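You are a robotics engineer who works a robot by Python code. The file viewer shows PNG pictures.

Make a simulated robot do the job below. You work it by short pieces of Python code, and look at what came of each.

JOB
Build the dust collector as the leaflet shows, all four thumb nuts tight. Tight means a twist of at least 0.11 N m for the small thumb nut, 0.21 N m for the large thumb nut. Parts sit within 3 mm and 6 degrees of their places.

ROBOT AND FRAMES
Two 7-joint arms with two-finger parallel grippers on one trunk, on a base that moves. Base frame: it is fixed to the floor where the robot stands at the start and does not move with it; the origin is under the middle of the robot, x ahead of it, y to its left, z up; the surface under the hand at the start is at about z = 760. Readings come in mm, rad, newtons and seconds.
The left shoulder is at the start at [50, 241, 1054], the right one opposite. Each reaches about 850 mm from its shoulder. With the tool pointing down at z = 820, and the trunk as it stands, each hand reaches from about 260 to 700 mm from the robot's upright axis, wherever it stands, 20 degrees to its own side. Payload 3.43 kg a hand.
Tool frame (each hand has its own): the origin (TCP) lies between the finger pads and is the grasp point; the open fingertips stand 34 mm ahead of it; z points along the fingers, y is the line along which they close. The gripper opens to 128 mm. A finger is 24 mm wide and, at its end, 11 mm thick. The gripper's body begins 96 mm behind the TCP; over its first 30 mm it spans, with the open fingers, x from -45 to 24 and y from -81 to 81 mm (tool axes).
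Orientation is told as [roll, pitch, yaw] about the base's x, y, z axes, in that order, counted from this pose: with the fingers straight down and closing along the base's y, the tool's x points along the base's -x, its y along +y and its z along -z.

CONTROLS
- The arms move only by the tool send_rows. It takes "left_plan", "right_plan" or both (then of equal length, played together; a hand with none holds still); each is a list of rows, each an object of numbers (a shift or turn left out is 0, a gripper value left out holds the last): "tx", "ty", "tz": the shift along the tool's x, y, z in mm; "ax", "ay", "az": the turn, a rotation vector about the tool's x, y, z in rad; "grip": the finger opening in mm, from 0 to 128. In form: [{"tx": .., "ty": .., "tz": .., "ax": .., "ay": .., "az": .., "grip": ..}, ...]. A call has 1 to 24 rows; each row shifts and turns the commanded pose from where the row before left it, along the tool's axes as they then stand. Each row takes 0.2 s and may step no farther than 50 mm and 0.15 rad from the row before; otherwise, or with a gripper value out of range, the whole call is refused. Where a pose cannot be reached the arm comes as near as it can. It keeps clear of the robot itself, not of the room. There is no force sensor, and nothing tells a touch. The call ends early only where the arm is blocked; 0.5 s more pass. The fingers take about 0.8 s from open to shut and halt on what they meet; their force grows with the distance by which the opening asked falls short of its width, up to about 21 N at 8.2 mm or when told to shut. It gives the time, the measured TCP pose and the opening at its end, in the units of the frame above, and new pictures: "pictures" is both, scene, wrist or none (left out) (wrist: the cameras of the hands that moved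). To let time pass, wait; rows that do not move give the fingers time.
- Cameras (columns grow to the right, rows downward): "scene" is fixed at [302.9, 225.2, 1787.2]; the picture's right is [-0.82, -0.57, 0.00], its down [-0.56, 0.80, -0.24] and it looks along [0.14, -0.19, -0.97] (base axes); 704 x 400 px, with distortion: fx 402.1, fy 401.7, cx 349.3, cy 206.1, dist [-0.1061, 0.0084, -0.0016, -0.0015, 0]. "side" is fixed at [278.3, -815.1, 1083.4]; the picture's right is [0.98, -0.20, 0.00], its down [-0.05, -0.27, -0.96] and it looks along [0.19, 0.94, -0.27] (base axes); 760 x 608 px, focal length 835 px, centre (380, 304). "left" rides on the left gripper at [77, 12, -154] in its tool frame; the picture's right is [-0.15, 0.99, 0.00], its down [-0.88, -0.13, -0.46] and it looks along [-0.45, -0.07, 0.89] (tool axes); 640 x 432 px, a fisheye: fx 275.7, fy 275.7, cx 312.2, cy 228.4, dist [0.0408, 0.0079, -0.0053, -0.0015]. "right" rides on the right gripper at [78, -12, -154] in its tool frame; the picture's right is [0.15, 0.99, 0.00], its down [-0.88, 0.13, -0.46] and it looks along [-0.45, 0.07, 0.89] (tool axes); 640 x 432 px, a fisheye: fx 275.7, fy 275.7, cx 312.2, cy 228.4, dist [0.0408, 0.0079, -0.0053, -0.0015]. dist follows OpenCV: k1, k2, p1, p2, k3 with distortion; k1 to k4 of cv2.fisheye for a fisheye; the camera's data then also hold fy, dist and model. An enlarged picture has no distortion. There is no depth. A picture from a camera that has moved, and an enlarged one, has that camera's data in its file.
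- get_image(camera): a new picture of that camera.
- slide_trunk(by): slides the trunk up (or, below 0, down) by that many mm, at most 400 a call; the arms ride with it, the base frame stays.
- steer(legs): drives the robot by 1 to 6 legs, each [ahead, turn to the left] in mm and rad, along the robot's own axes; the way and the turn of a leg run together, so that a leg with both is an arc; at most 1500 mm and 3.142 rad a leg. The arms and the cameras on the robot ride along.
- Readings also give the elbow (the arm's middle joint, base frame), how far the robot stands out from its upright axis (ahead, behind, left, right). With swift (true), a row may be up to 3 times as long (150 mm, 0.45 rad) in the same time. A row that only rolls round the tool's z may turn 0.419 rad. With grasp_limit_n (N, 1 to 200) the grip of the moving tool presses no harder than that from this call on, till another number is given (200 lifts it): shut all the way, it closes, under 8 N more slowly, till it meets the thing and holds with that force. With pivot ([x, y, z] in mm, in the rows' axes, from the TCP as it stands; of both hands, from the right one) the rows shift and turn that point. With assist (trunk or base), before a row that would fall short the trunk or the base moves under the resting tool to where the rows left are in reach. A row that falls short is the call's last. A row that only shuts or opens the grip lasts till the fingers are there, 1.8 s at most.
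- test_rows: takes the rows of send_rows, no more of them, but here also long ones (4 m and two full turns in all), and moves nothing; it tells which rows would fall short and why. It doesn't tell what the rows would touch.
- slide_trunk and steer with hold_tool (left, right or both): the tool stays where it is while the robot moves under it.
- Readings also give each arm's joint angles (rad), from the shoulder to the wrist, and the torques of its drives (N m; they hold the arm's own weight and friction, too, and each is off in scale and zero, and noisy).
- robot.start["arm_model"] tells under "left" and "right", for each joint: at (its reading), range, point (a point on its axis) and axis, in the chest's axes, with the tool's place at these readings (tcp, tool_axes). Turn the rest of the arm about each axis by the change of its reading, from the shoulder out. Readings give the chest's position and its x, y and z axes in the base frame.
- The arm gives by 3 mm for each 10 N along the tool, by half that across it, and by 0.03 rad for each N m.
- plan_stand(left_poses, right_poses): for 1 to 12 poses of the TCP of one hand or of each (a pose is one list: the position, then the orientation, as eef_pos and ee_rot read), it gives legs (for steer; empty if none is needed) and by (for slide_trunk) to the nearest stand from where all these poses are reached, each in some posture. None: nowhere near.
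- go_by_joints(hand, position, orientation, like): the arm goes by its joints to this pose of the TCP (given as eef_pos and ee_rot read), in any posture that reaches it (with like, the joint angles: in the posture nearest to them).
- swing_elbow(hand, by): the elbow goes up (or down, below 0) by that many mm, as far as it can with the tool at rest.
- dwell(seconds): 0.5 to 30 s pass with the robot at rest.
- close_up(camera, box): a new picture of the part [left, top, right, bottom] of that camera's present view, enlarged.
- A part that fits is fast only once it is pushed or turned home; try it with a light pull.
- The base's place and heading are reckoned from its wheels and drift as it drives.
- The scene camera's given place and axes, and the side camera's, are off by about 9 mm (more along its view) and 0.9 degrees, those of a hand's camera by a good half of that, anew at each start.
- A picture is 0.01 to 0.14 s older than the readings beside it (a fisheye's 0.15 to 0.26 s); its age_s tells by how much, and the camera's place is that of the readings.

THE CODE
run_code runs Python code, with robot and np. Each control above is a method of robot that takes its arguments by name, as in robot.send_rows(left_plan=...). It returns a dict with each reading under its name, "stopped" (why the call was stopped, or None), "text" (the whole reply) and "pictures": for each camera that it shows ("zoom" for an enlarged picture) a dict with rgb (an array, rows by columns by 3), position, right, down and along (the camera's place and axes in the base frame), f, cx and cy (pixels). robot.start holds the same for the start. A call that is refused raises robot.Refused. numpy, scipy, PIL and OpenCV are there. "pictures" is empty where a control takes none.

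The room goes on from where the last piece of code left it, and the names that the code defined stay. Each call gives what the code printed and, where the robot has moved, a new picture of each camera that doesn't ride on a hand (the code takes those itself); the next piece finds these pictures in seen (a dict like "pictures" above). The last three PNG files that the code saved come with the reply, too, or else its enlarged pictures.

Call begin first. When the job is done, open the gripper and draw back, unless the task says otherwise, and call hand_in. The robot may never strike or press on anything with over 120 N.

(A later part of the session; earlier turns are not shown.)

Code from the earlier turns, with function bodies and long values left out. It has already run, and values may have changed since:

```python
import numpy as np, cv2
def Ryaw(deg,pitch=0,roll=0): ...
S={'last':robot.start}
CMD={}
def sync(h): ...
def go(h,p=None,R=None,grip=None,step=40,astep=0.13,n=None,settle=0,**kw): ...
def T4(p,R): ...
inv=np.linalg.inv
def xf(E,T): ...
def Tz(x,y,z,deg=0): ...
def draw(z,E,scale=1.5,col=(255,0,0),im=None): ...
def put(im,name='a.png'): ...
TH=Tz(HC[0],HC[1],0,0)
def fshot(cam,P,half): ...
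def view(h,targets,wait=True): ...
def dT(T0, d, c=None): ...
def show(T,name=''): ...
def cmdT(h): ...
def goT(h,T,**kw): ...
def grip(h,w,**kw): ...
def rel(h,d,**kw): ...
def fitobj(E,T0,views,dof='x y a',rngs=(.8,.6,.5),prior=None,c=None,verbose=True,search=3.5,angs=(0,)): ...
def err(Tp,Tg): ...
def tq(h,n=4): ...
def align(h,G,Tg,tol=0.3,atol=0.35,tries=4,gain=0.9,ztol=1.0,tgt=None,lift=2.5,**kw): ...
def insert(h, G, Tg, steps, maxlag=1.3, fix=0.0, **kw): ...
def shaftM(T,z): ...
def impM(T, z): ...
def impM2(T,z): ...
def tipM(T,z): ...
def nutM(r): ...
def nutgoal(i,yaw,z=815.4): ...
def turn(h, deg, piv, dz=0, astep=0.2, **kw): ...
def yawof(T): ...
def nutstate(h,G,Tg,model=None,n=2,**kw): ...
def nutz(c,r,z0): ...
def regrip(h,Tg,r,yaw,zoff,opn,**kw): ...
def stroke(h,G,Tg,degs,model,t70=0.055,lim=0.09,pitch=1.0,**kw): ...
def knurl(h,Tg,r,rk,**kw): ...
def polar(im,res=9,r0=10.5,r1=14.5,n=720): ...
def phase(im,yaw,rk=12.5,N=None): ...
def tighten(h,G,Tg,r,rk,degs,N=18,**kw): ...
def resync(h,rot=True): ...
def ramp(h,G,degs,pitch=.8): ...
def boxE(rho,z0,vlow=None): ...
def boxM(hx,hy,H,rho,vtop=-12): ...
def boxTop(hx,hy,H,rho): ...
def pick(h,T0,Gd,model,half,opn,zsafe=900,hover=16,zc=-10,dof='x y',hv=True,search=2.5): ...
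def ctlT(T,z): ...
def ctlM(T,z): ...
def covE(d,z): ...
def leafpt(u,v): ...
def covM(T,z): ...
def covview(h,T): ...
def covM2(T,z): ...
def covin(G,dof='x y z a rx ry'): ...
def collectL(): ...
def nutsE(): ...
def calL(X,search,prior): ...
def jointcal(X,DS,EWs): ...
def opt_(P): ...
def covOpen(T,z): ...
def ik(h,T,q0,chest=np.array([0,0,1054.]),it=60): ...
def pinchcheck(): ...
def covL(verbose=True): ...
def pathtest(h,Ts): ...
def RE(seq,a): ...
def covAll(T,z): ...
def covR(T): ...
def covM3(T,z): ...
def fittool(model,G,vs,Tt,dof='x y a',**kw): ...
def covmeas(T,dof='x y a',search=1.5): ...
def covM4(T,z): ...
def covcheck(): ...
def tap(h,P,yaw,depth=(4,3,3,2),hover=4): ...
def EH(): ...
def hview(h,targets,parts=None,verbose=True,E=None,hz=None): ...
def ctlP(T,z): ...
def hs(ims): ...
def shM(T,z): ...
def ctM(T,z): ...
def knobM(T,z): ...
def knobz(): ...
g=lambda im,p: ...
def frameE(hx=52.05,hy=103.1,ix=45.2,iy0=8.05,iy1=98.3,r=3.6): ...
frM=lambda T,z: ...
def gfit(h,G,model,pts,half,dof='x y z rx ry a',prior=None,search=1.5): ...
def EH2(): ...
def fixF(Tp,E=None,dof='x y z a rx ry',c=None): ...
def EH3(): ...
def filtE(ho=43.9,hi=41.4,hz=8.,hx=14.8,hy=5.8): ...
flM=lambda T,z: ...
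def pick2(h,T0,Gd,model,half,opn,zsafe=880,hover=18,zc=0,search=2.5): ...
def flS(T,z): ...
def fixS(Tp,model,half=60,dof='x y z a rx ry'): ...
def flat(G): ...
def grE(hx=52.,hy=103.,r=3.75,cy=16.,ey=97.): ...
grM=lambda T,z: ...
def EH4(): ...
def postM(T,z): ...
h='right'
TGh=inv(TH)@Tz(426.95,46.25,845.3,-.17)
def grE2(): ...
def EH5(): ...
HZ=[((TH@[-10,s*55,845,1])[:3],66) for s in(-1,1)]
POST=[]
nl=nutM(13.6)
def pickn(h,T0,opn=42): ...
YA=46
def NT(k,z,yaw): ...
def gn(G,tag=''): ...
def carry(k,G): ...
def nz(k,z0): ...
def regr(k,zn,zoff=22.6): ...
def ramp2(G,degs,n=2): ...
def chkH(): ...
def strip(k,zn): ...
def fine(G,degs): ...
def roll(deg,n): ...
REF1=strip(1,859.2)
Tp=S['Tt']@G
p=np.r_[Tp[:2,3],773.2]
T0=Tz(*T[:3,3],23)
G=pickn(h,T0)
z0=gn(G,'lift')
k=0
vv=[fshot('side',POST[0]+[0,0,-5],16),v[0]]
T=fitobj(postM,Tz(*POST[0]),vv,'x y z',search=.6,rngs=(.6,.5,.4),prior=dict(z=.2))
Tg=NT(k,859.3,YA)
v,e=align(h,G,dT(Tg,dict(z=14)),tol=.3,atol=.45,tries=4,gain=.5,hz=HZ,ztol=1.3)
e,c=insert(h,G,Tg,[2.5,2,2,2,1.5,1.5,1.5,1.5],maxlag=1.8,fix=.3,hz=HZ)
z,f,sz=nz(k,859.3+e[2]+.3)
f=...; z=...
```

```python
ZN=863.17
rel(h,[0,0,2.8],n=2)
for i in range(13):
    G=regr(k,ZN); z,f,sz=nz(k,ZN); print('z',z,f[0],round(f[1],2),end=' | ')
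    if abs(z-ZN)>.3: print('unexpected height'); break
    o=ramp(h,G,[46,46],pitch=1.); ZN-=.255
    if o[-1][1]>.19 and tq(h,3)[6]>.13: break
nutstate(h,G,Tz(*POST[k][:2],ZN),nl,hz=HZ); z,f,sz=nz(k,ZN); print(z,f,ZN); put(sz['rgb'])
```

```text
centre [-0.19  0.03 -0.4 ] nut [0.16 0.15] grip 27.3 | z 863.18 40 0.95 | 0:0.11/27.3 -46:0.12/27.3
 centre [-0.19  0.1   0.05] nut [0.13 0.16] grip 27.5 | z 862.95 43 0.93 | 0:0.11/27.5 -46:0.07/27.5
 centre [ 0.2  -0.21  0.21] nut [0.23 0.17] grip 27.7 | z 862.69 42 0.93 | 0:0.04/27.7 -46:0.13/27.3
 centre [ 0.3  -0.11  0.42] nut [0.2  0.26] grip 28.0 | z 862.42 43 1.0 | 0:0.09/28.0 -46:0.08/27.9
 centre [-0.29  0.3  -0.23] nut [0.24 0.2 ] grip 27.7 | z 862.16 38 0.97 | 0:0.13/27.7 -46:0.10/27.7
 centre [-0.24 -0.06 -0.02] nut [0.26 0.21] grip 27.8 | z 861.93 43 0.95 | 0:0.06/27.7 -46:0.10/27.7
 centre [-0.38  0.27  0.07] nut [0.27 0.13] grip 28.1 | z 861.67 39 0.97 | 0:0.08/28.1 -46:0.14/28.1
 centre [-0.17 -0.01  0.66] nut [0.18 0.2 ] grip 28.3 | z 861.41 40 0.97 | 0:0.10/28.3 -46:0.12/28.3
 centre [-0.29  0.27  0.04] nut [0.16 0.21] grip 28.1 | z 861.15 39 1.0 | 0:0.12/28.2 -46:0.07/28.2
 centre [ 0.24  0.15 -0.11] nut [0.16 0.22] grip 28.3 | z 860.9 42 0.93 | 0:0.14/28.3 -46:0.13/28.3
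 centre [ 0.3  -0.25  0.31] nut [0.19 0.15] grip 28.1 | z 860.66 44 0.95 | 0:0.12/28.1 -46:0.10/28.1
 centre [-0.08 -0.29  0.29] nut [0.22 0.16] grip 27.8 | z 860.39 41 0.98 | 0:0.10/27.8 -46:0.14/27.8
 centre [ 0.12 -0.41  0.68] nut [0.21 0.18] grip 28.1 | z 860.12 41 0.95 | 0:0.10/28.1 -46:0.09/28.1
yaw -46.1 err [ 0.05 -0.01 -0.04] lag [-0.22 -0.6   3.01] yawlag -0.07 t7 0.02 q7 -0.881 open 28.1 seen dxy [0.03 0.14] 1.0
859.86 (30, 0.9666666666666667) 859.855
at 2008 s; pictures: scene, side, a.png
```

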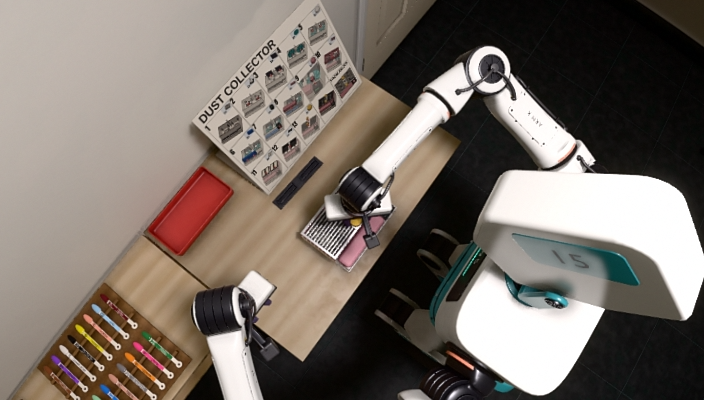

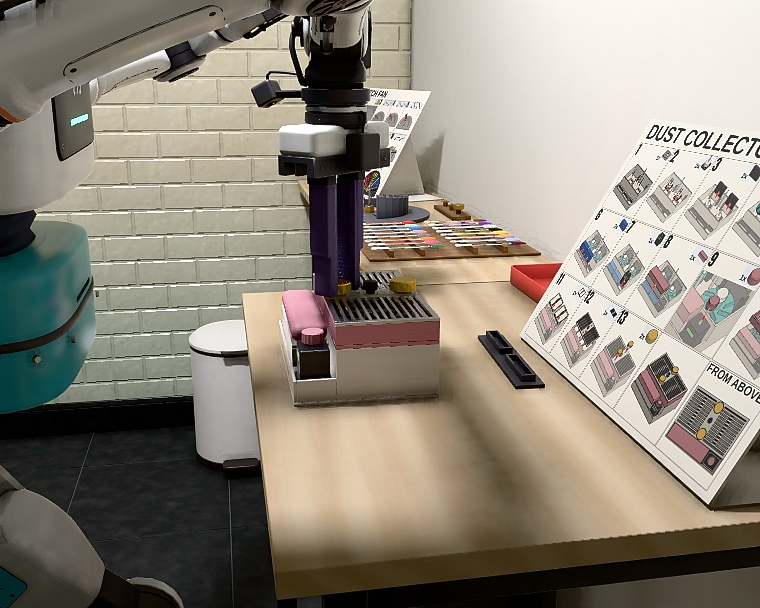

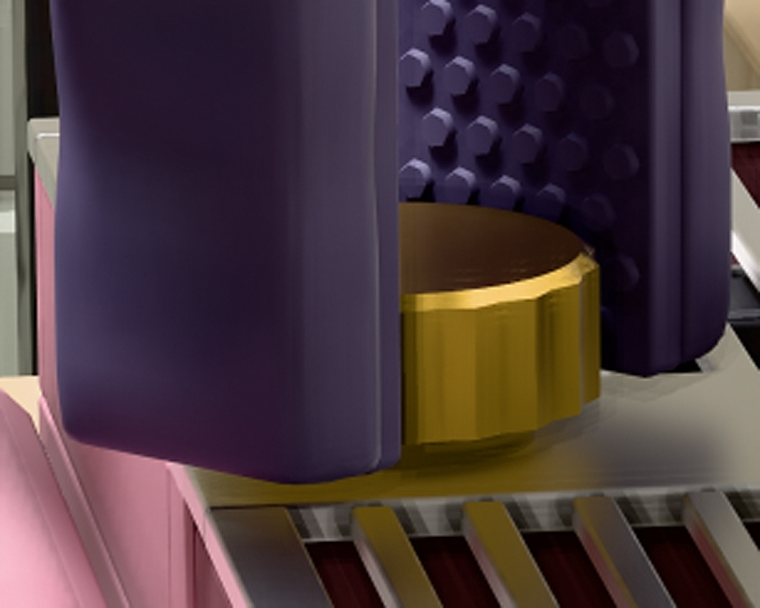

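```python
ST=[]; LOG2=[]
for i in range(5):
    G=regr(k,ZN); z,f,sz=nz(k,ZN); print('z',z,f[0],round(f[1],2)); ZN=z; ST.append(strip(k,ZN))
    LOG2.append(fine(G,[7.6667]*12 if i>0 else [15.3333]*6)); S['cyaw']=-46
    ZN-=.2 if i<2 else .05
    T=chkH()
    if abs(err(T,TH)[5])>1: break
G=regr(k,ZN); z,f,sz=nz(k,ZN); print('z',z); ZN=z; ST.append(strip(k,ZN)); put(np.vstack(ST))
```

```text
centre [-0.06 -0.14  0.58] nut [0.14 0.2 ] grip 28.5 | z 859.88 39 1.0
30:0.14/28.5 15:0.11/28.5 0:0.13/28.5 -15:0.13/28.5 -30:0.14/28.5 -45:0.13/28.5
housing moved [0.   0.09 0.01] (167, 0.6347305389221557)
 centre [0.4  0.01 0.74] nut [0.39 0.13] grip 28.3 | z 859.63 43 0.95
38:0.06/28.2 30:0.09/28.2 22:0.11/28.2 15:0.10/28.2 7:0.18/28.2 0:0.17/28.2 -7:0.12/28.2 -15:0.25/28.2 -23:0.23/28.3 -30:0.25/28.3 -38:0.04/28.2 -46:0.25/27.9
housing moved [0.   0.07 0.01] (167, 0.6287425149700598)
 centre [-0.11  0.01 -0.05] nut [0.28 0.14] grip 27.9 | z 859.47 39 1.0
38:0.16/27.5 30:0.25/27.4 22:0.24/27.4 15:0.22/27.3 7:0.29/27.3 0:0.29/27.3 -7:0.29/27.3 -15:0.40/27.3 -23:0.37/27.4 -30:0.37/27.5 -38:0.32/27.2 -46:0.36/27.2
housing moved [-0.01  0.06 -0.  ] (165, 0.6181818181818182)
 centre [ 0.36 -0.16 -0.01] nut [0.15 0.18] grip 27.4 | z 859.37 44 0.95
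38:0.35/27.7 30:0.29/27.8 22:0.28/28.2 15:0.24/28.2 7:0.09/27.9 0:0.22/27.4 -7:0.30/27.5 -15:0.26/28.0 -23:0.23/28.3 -30:0.18/28.3 -38:0.12/28.2 -46:0.18/27.4
housing moved [-0.02  0.1   0.01] (168, 0.6369047619047619)
 centre [ 0.29 -0.17  0.29] nut [0.19 0.19] grip 27.8 | z 859.34 43 0.98
38:0.14/27.3 30:0.36/27.6 22:0.33/27.8 15:0.24/28.3 7:0.15/28.1 0:0.20/27.4 -7:0.40/27.7 -15:0.30/27.8 -23:0.24/28.3 -30:0.21/28.2 -38:0.15/28.1 -46:0.16/27.8
housing moved [-0.02  0.08 -0.01] (172, 0.6395348837209303)
 centre [ 0.3  -0.31  0.08] nut [0.28 0.18] grip 27.9 | z 859.33
at 2072 s; pictures: scene, side, a.png
```

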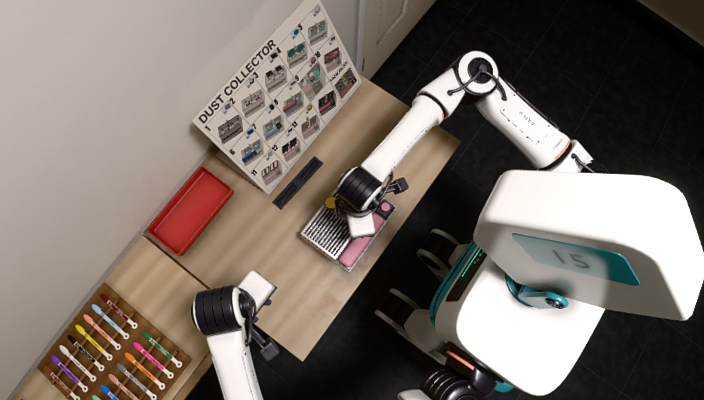

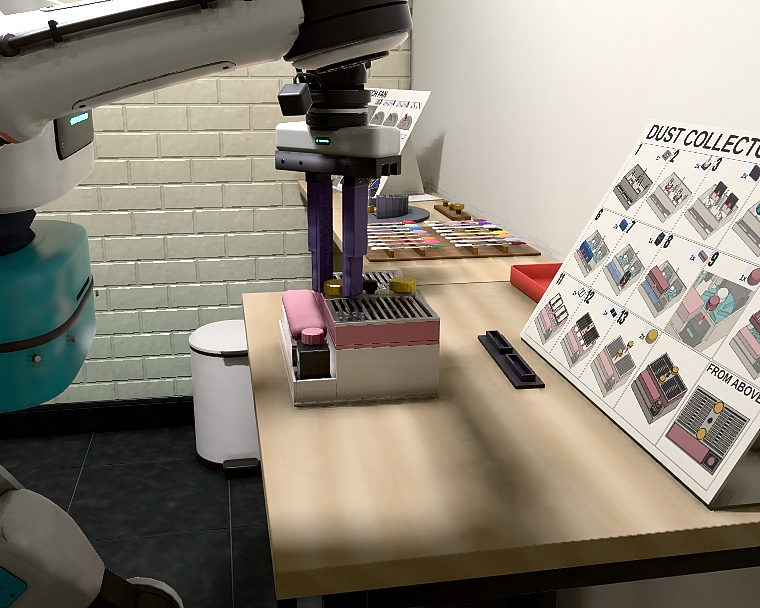

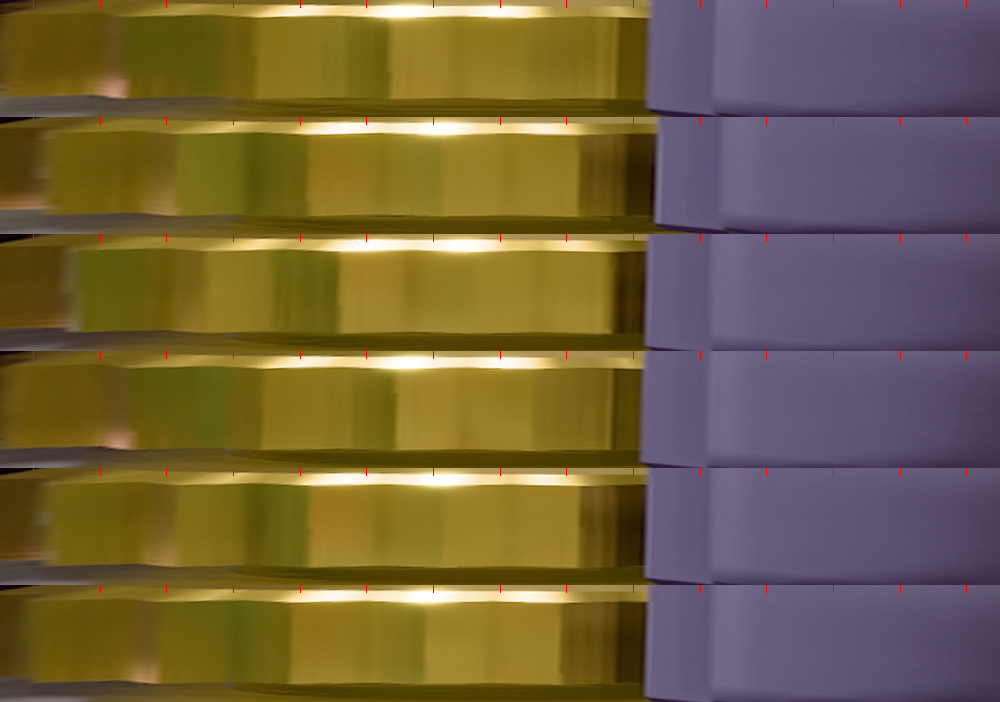

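```python
ST=ST[-1:]
for n in (6,4,4):
    r=roll(92,n); print('t7',r[h+'_joint torques'][6],r[h+'_opening'])
    G=regr(k,ZN); print(nz(k,ZN)[:2]); ST.append(strip(k,ZN))
T=chkH()
grip(h,38); rel(h,[0,0,40],step=10); print(nz(0,ZN)[:2],nz(1,859.2)[:2]); REF0=strip(0,859.3)
hview(h,[],hz=HZ); resync(h)
k=1; ZN=859.2
go(h,[POST[1][0],POST[1][1],ZN+22.6+22],Ryaw(YA),step=20)
Gq=inv(T4([0,0,22.6],Ryaw(0)))
v,e=align(h,Gq,NT(k,ZN+18,YA),tol=.6,atol=.5,tries=2,gain=.6,hz=HZ,ztol=1.3)
rel(h,[0,0,-17.5-e[2]],step=5); S['cyaw']=YA
G=regr(k,ZN); print(nz(k,ZN)[:2]); S2=[strip(k,ZN)]
fine(G,[7.6667]*12); S['cyaw']=-46
G=regr(k,ZN); print(nz(k,ZN)[:2]); S2.append(strip(k,ZN))
put(np.vstack(ST+[REF1]+S2))
```

```text
t7 0.1 28.0
 centre [0.58 0.1  0.06] nut [0.29 0.18] grip 27.9 | (np.float64(859.33), (42, 0.9761904761904762))
t7 0.16 28.0
 centre [0.2  0.28 0.16] nut [0.3  0.16] grip 28.1 | (np.float64(859.32), (43, 0.9069767441860465))
t7 0.19 28.2
 centre [0.3  0.19 0.11] nut [0.27 0.16] grip 28.4 | (np.float64(859.31), (42, 0.9761904761904762))
housing moved [-0.12 -0.23 -0.16] (203, 0.6354679802955665)
(np.float64(859.3), (59, 1.0)) (np.float64(859.15), (63, 1.0))
tool [390.99  47.31 922.14] [ 0.04  0.16 46.23]
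  reading err [0.67 0.72 0.39] cmd err [-0.35  0.59 -4.02] (115, 0.8)
 err [ 0.    0.09  2.48 -0.06  0.14  0.3 ] 141 0.78
 err [-0.02  0.1   0.69 -0.03  0.15  0.29] 143 0.8
 centre [ 0.16 -0.17  0.6 ] nut [ 0.5  -0.03] grip 27.5 | (np.float64(859.17), (38, 0.9736842105263158))
38:0.25/28.0 30:0.18/28.5 22:0.17/28.2 15:0.08/27.8 7:0.30/27.4 0:0.41/27.2 -7:0.31/28.1 -15:0.31/28.1 -23:0.18/28.1 -30:0.15/27.9 -38:0.30/27.4 -46:0.25/27.5
 centre [ 0.76 -0.07  0.43] nut [0.57 0.03] grip 27.6 | (np.float64(859.16), (40, 1.0))
at 2122 s; pictures: scene, side, a.png
```

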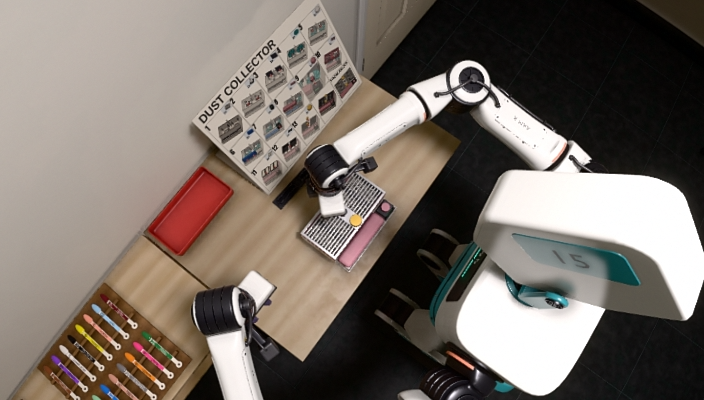

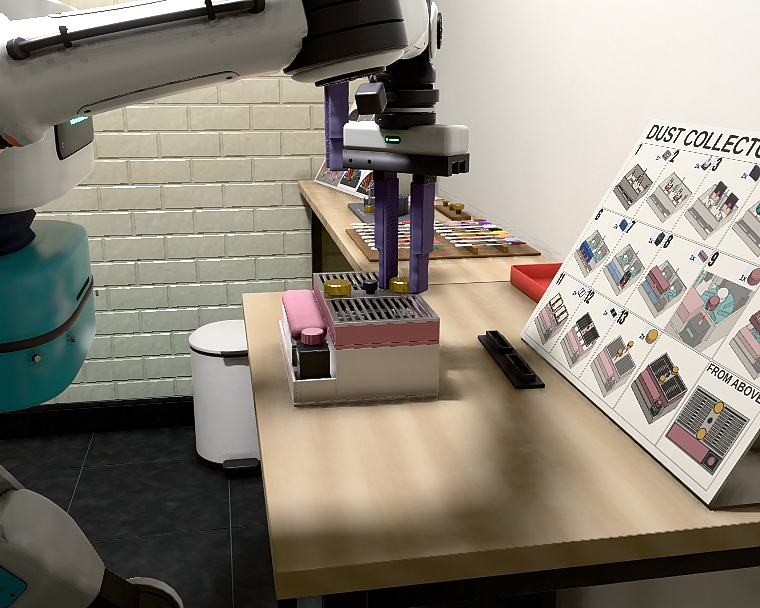

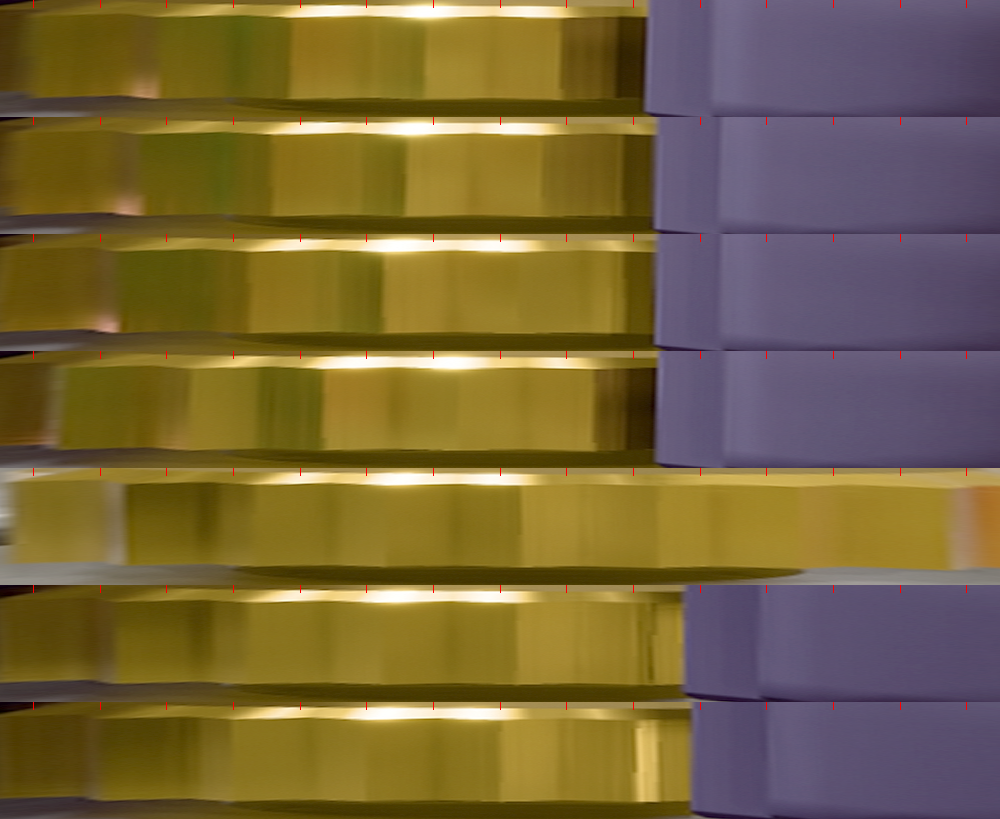

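```python
grip(h,38); rel(h,[0,0,60],step=12)
hview(h,[],hz=HZ); resync(h)
go(h,[420,30,990],Ryaw(0),grip=100,step=30)
vf=view(h,[([410,46,840],135)])
go(h,[360,-330,1080],Ryaw(0),step=35)
sync('left'); go('left',[360,420,1080],Ryaw(0),grip=100,step=35)
r=robot.dwell(seconds=3); print(r['left_opening'],r['right_opening'])
print(nz(0,859.3)[:2],nz(1,859.2)[:2]); knobz(); chkH(); T,fs=fixF(TH@TGh,grM); show(T,'grille')
s=fshot('side',[410,0,810],85); sc=fshot('scene',[410,46,830],130)
put(hs([s['rgb'],vf[0]['rgb']]),'a.png')
now=robot.get_image(camera='scene')['pictures']['scene']['rgb']; st0=robot.start['pictures']['scene']['rgb']
put(cv2.resize(hs([st0[:,:480],now[:,:480]]),None,fx=1.6,fy=1.6,interpolation=cv2.INTER_CUBIC),'b.png')
```

```text
tool [462.96  46.85 940.97] [-0.05  0.15 45.98]
  reading err [ 0.19 -0.55  0.11] cmd err [0.58 0.17 1.48] (136, 0.7352941176470589)
99.8 99.9
(np.float64(859.31), (59, 1.0)) (np.float64(859.15), (62, 1.0))
knob [355.33 -29.3  830.36] [0. 0. 0.]
(60, 1.0)
housing moved [-0.07 -0.23 -0.16] (204, 0.6225490196078431)
fixed cams [ 0.01 -0.13 -0.11  0.04  0.02 -0.18] (264, 0.6325757575757576)
grille [426.96  46.12 845.19] [ 0.04  0.02 -0.35]
at 2134 s; pictures: scene, side, a.png, b.png
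```

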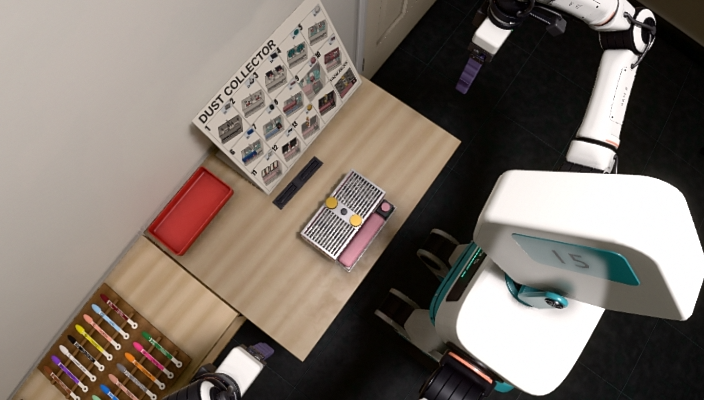

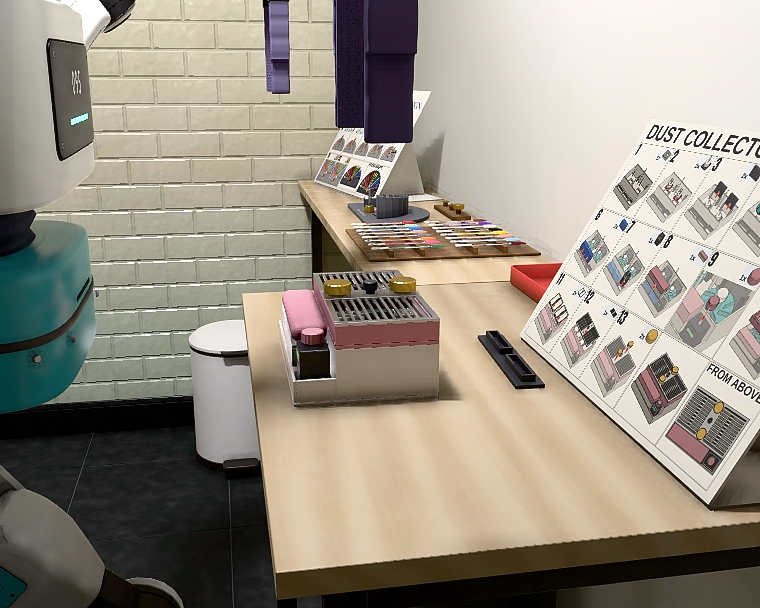

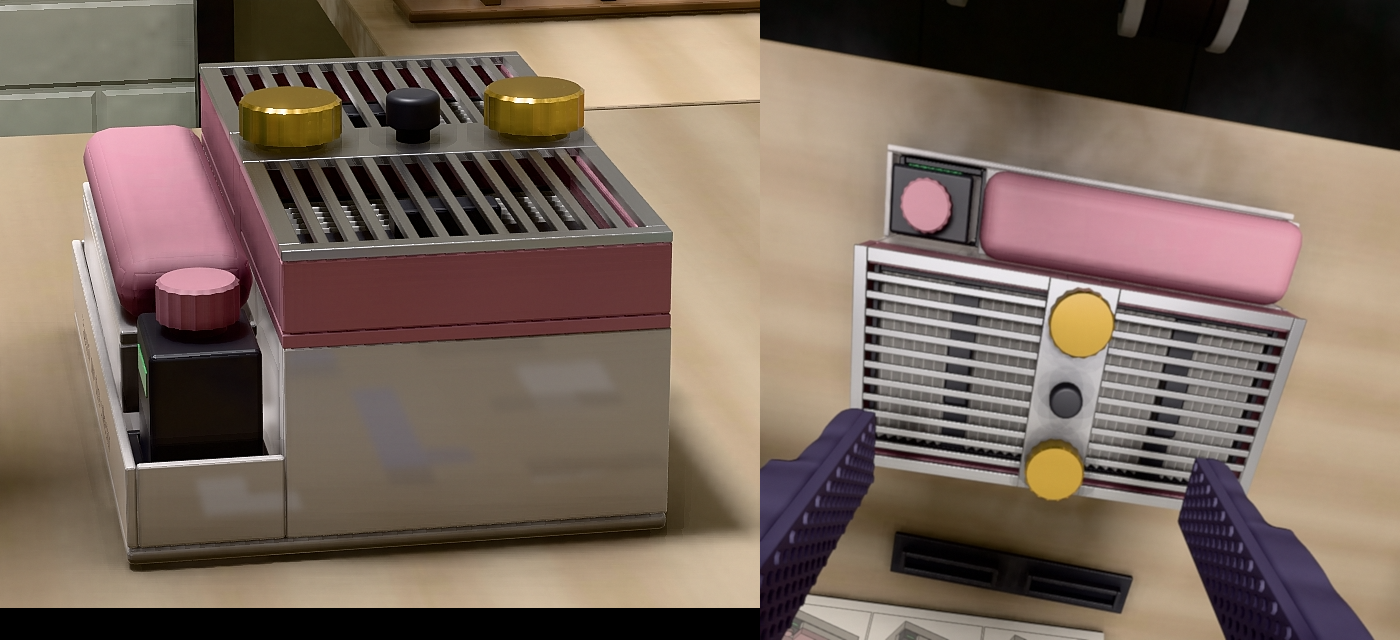

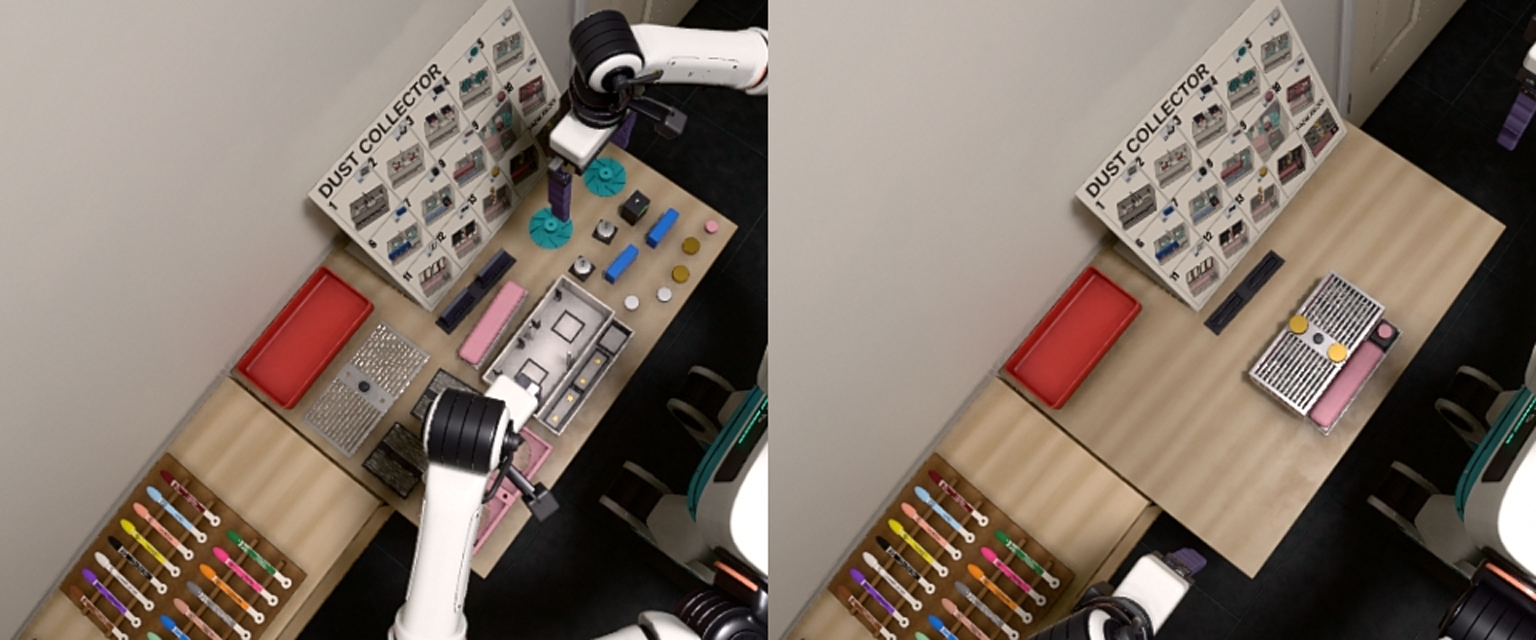

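Request:
hand_in()

```text
Handed in.
```

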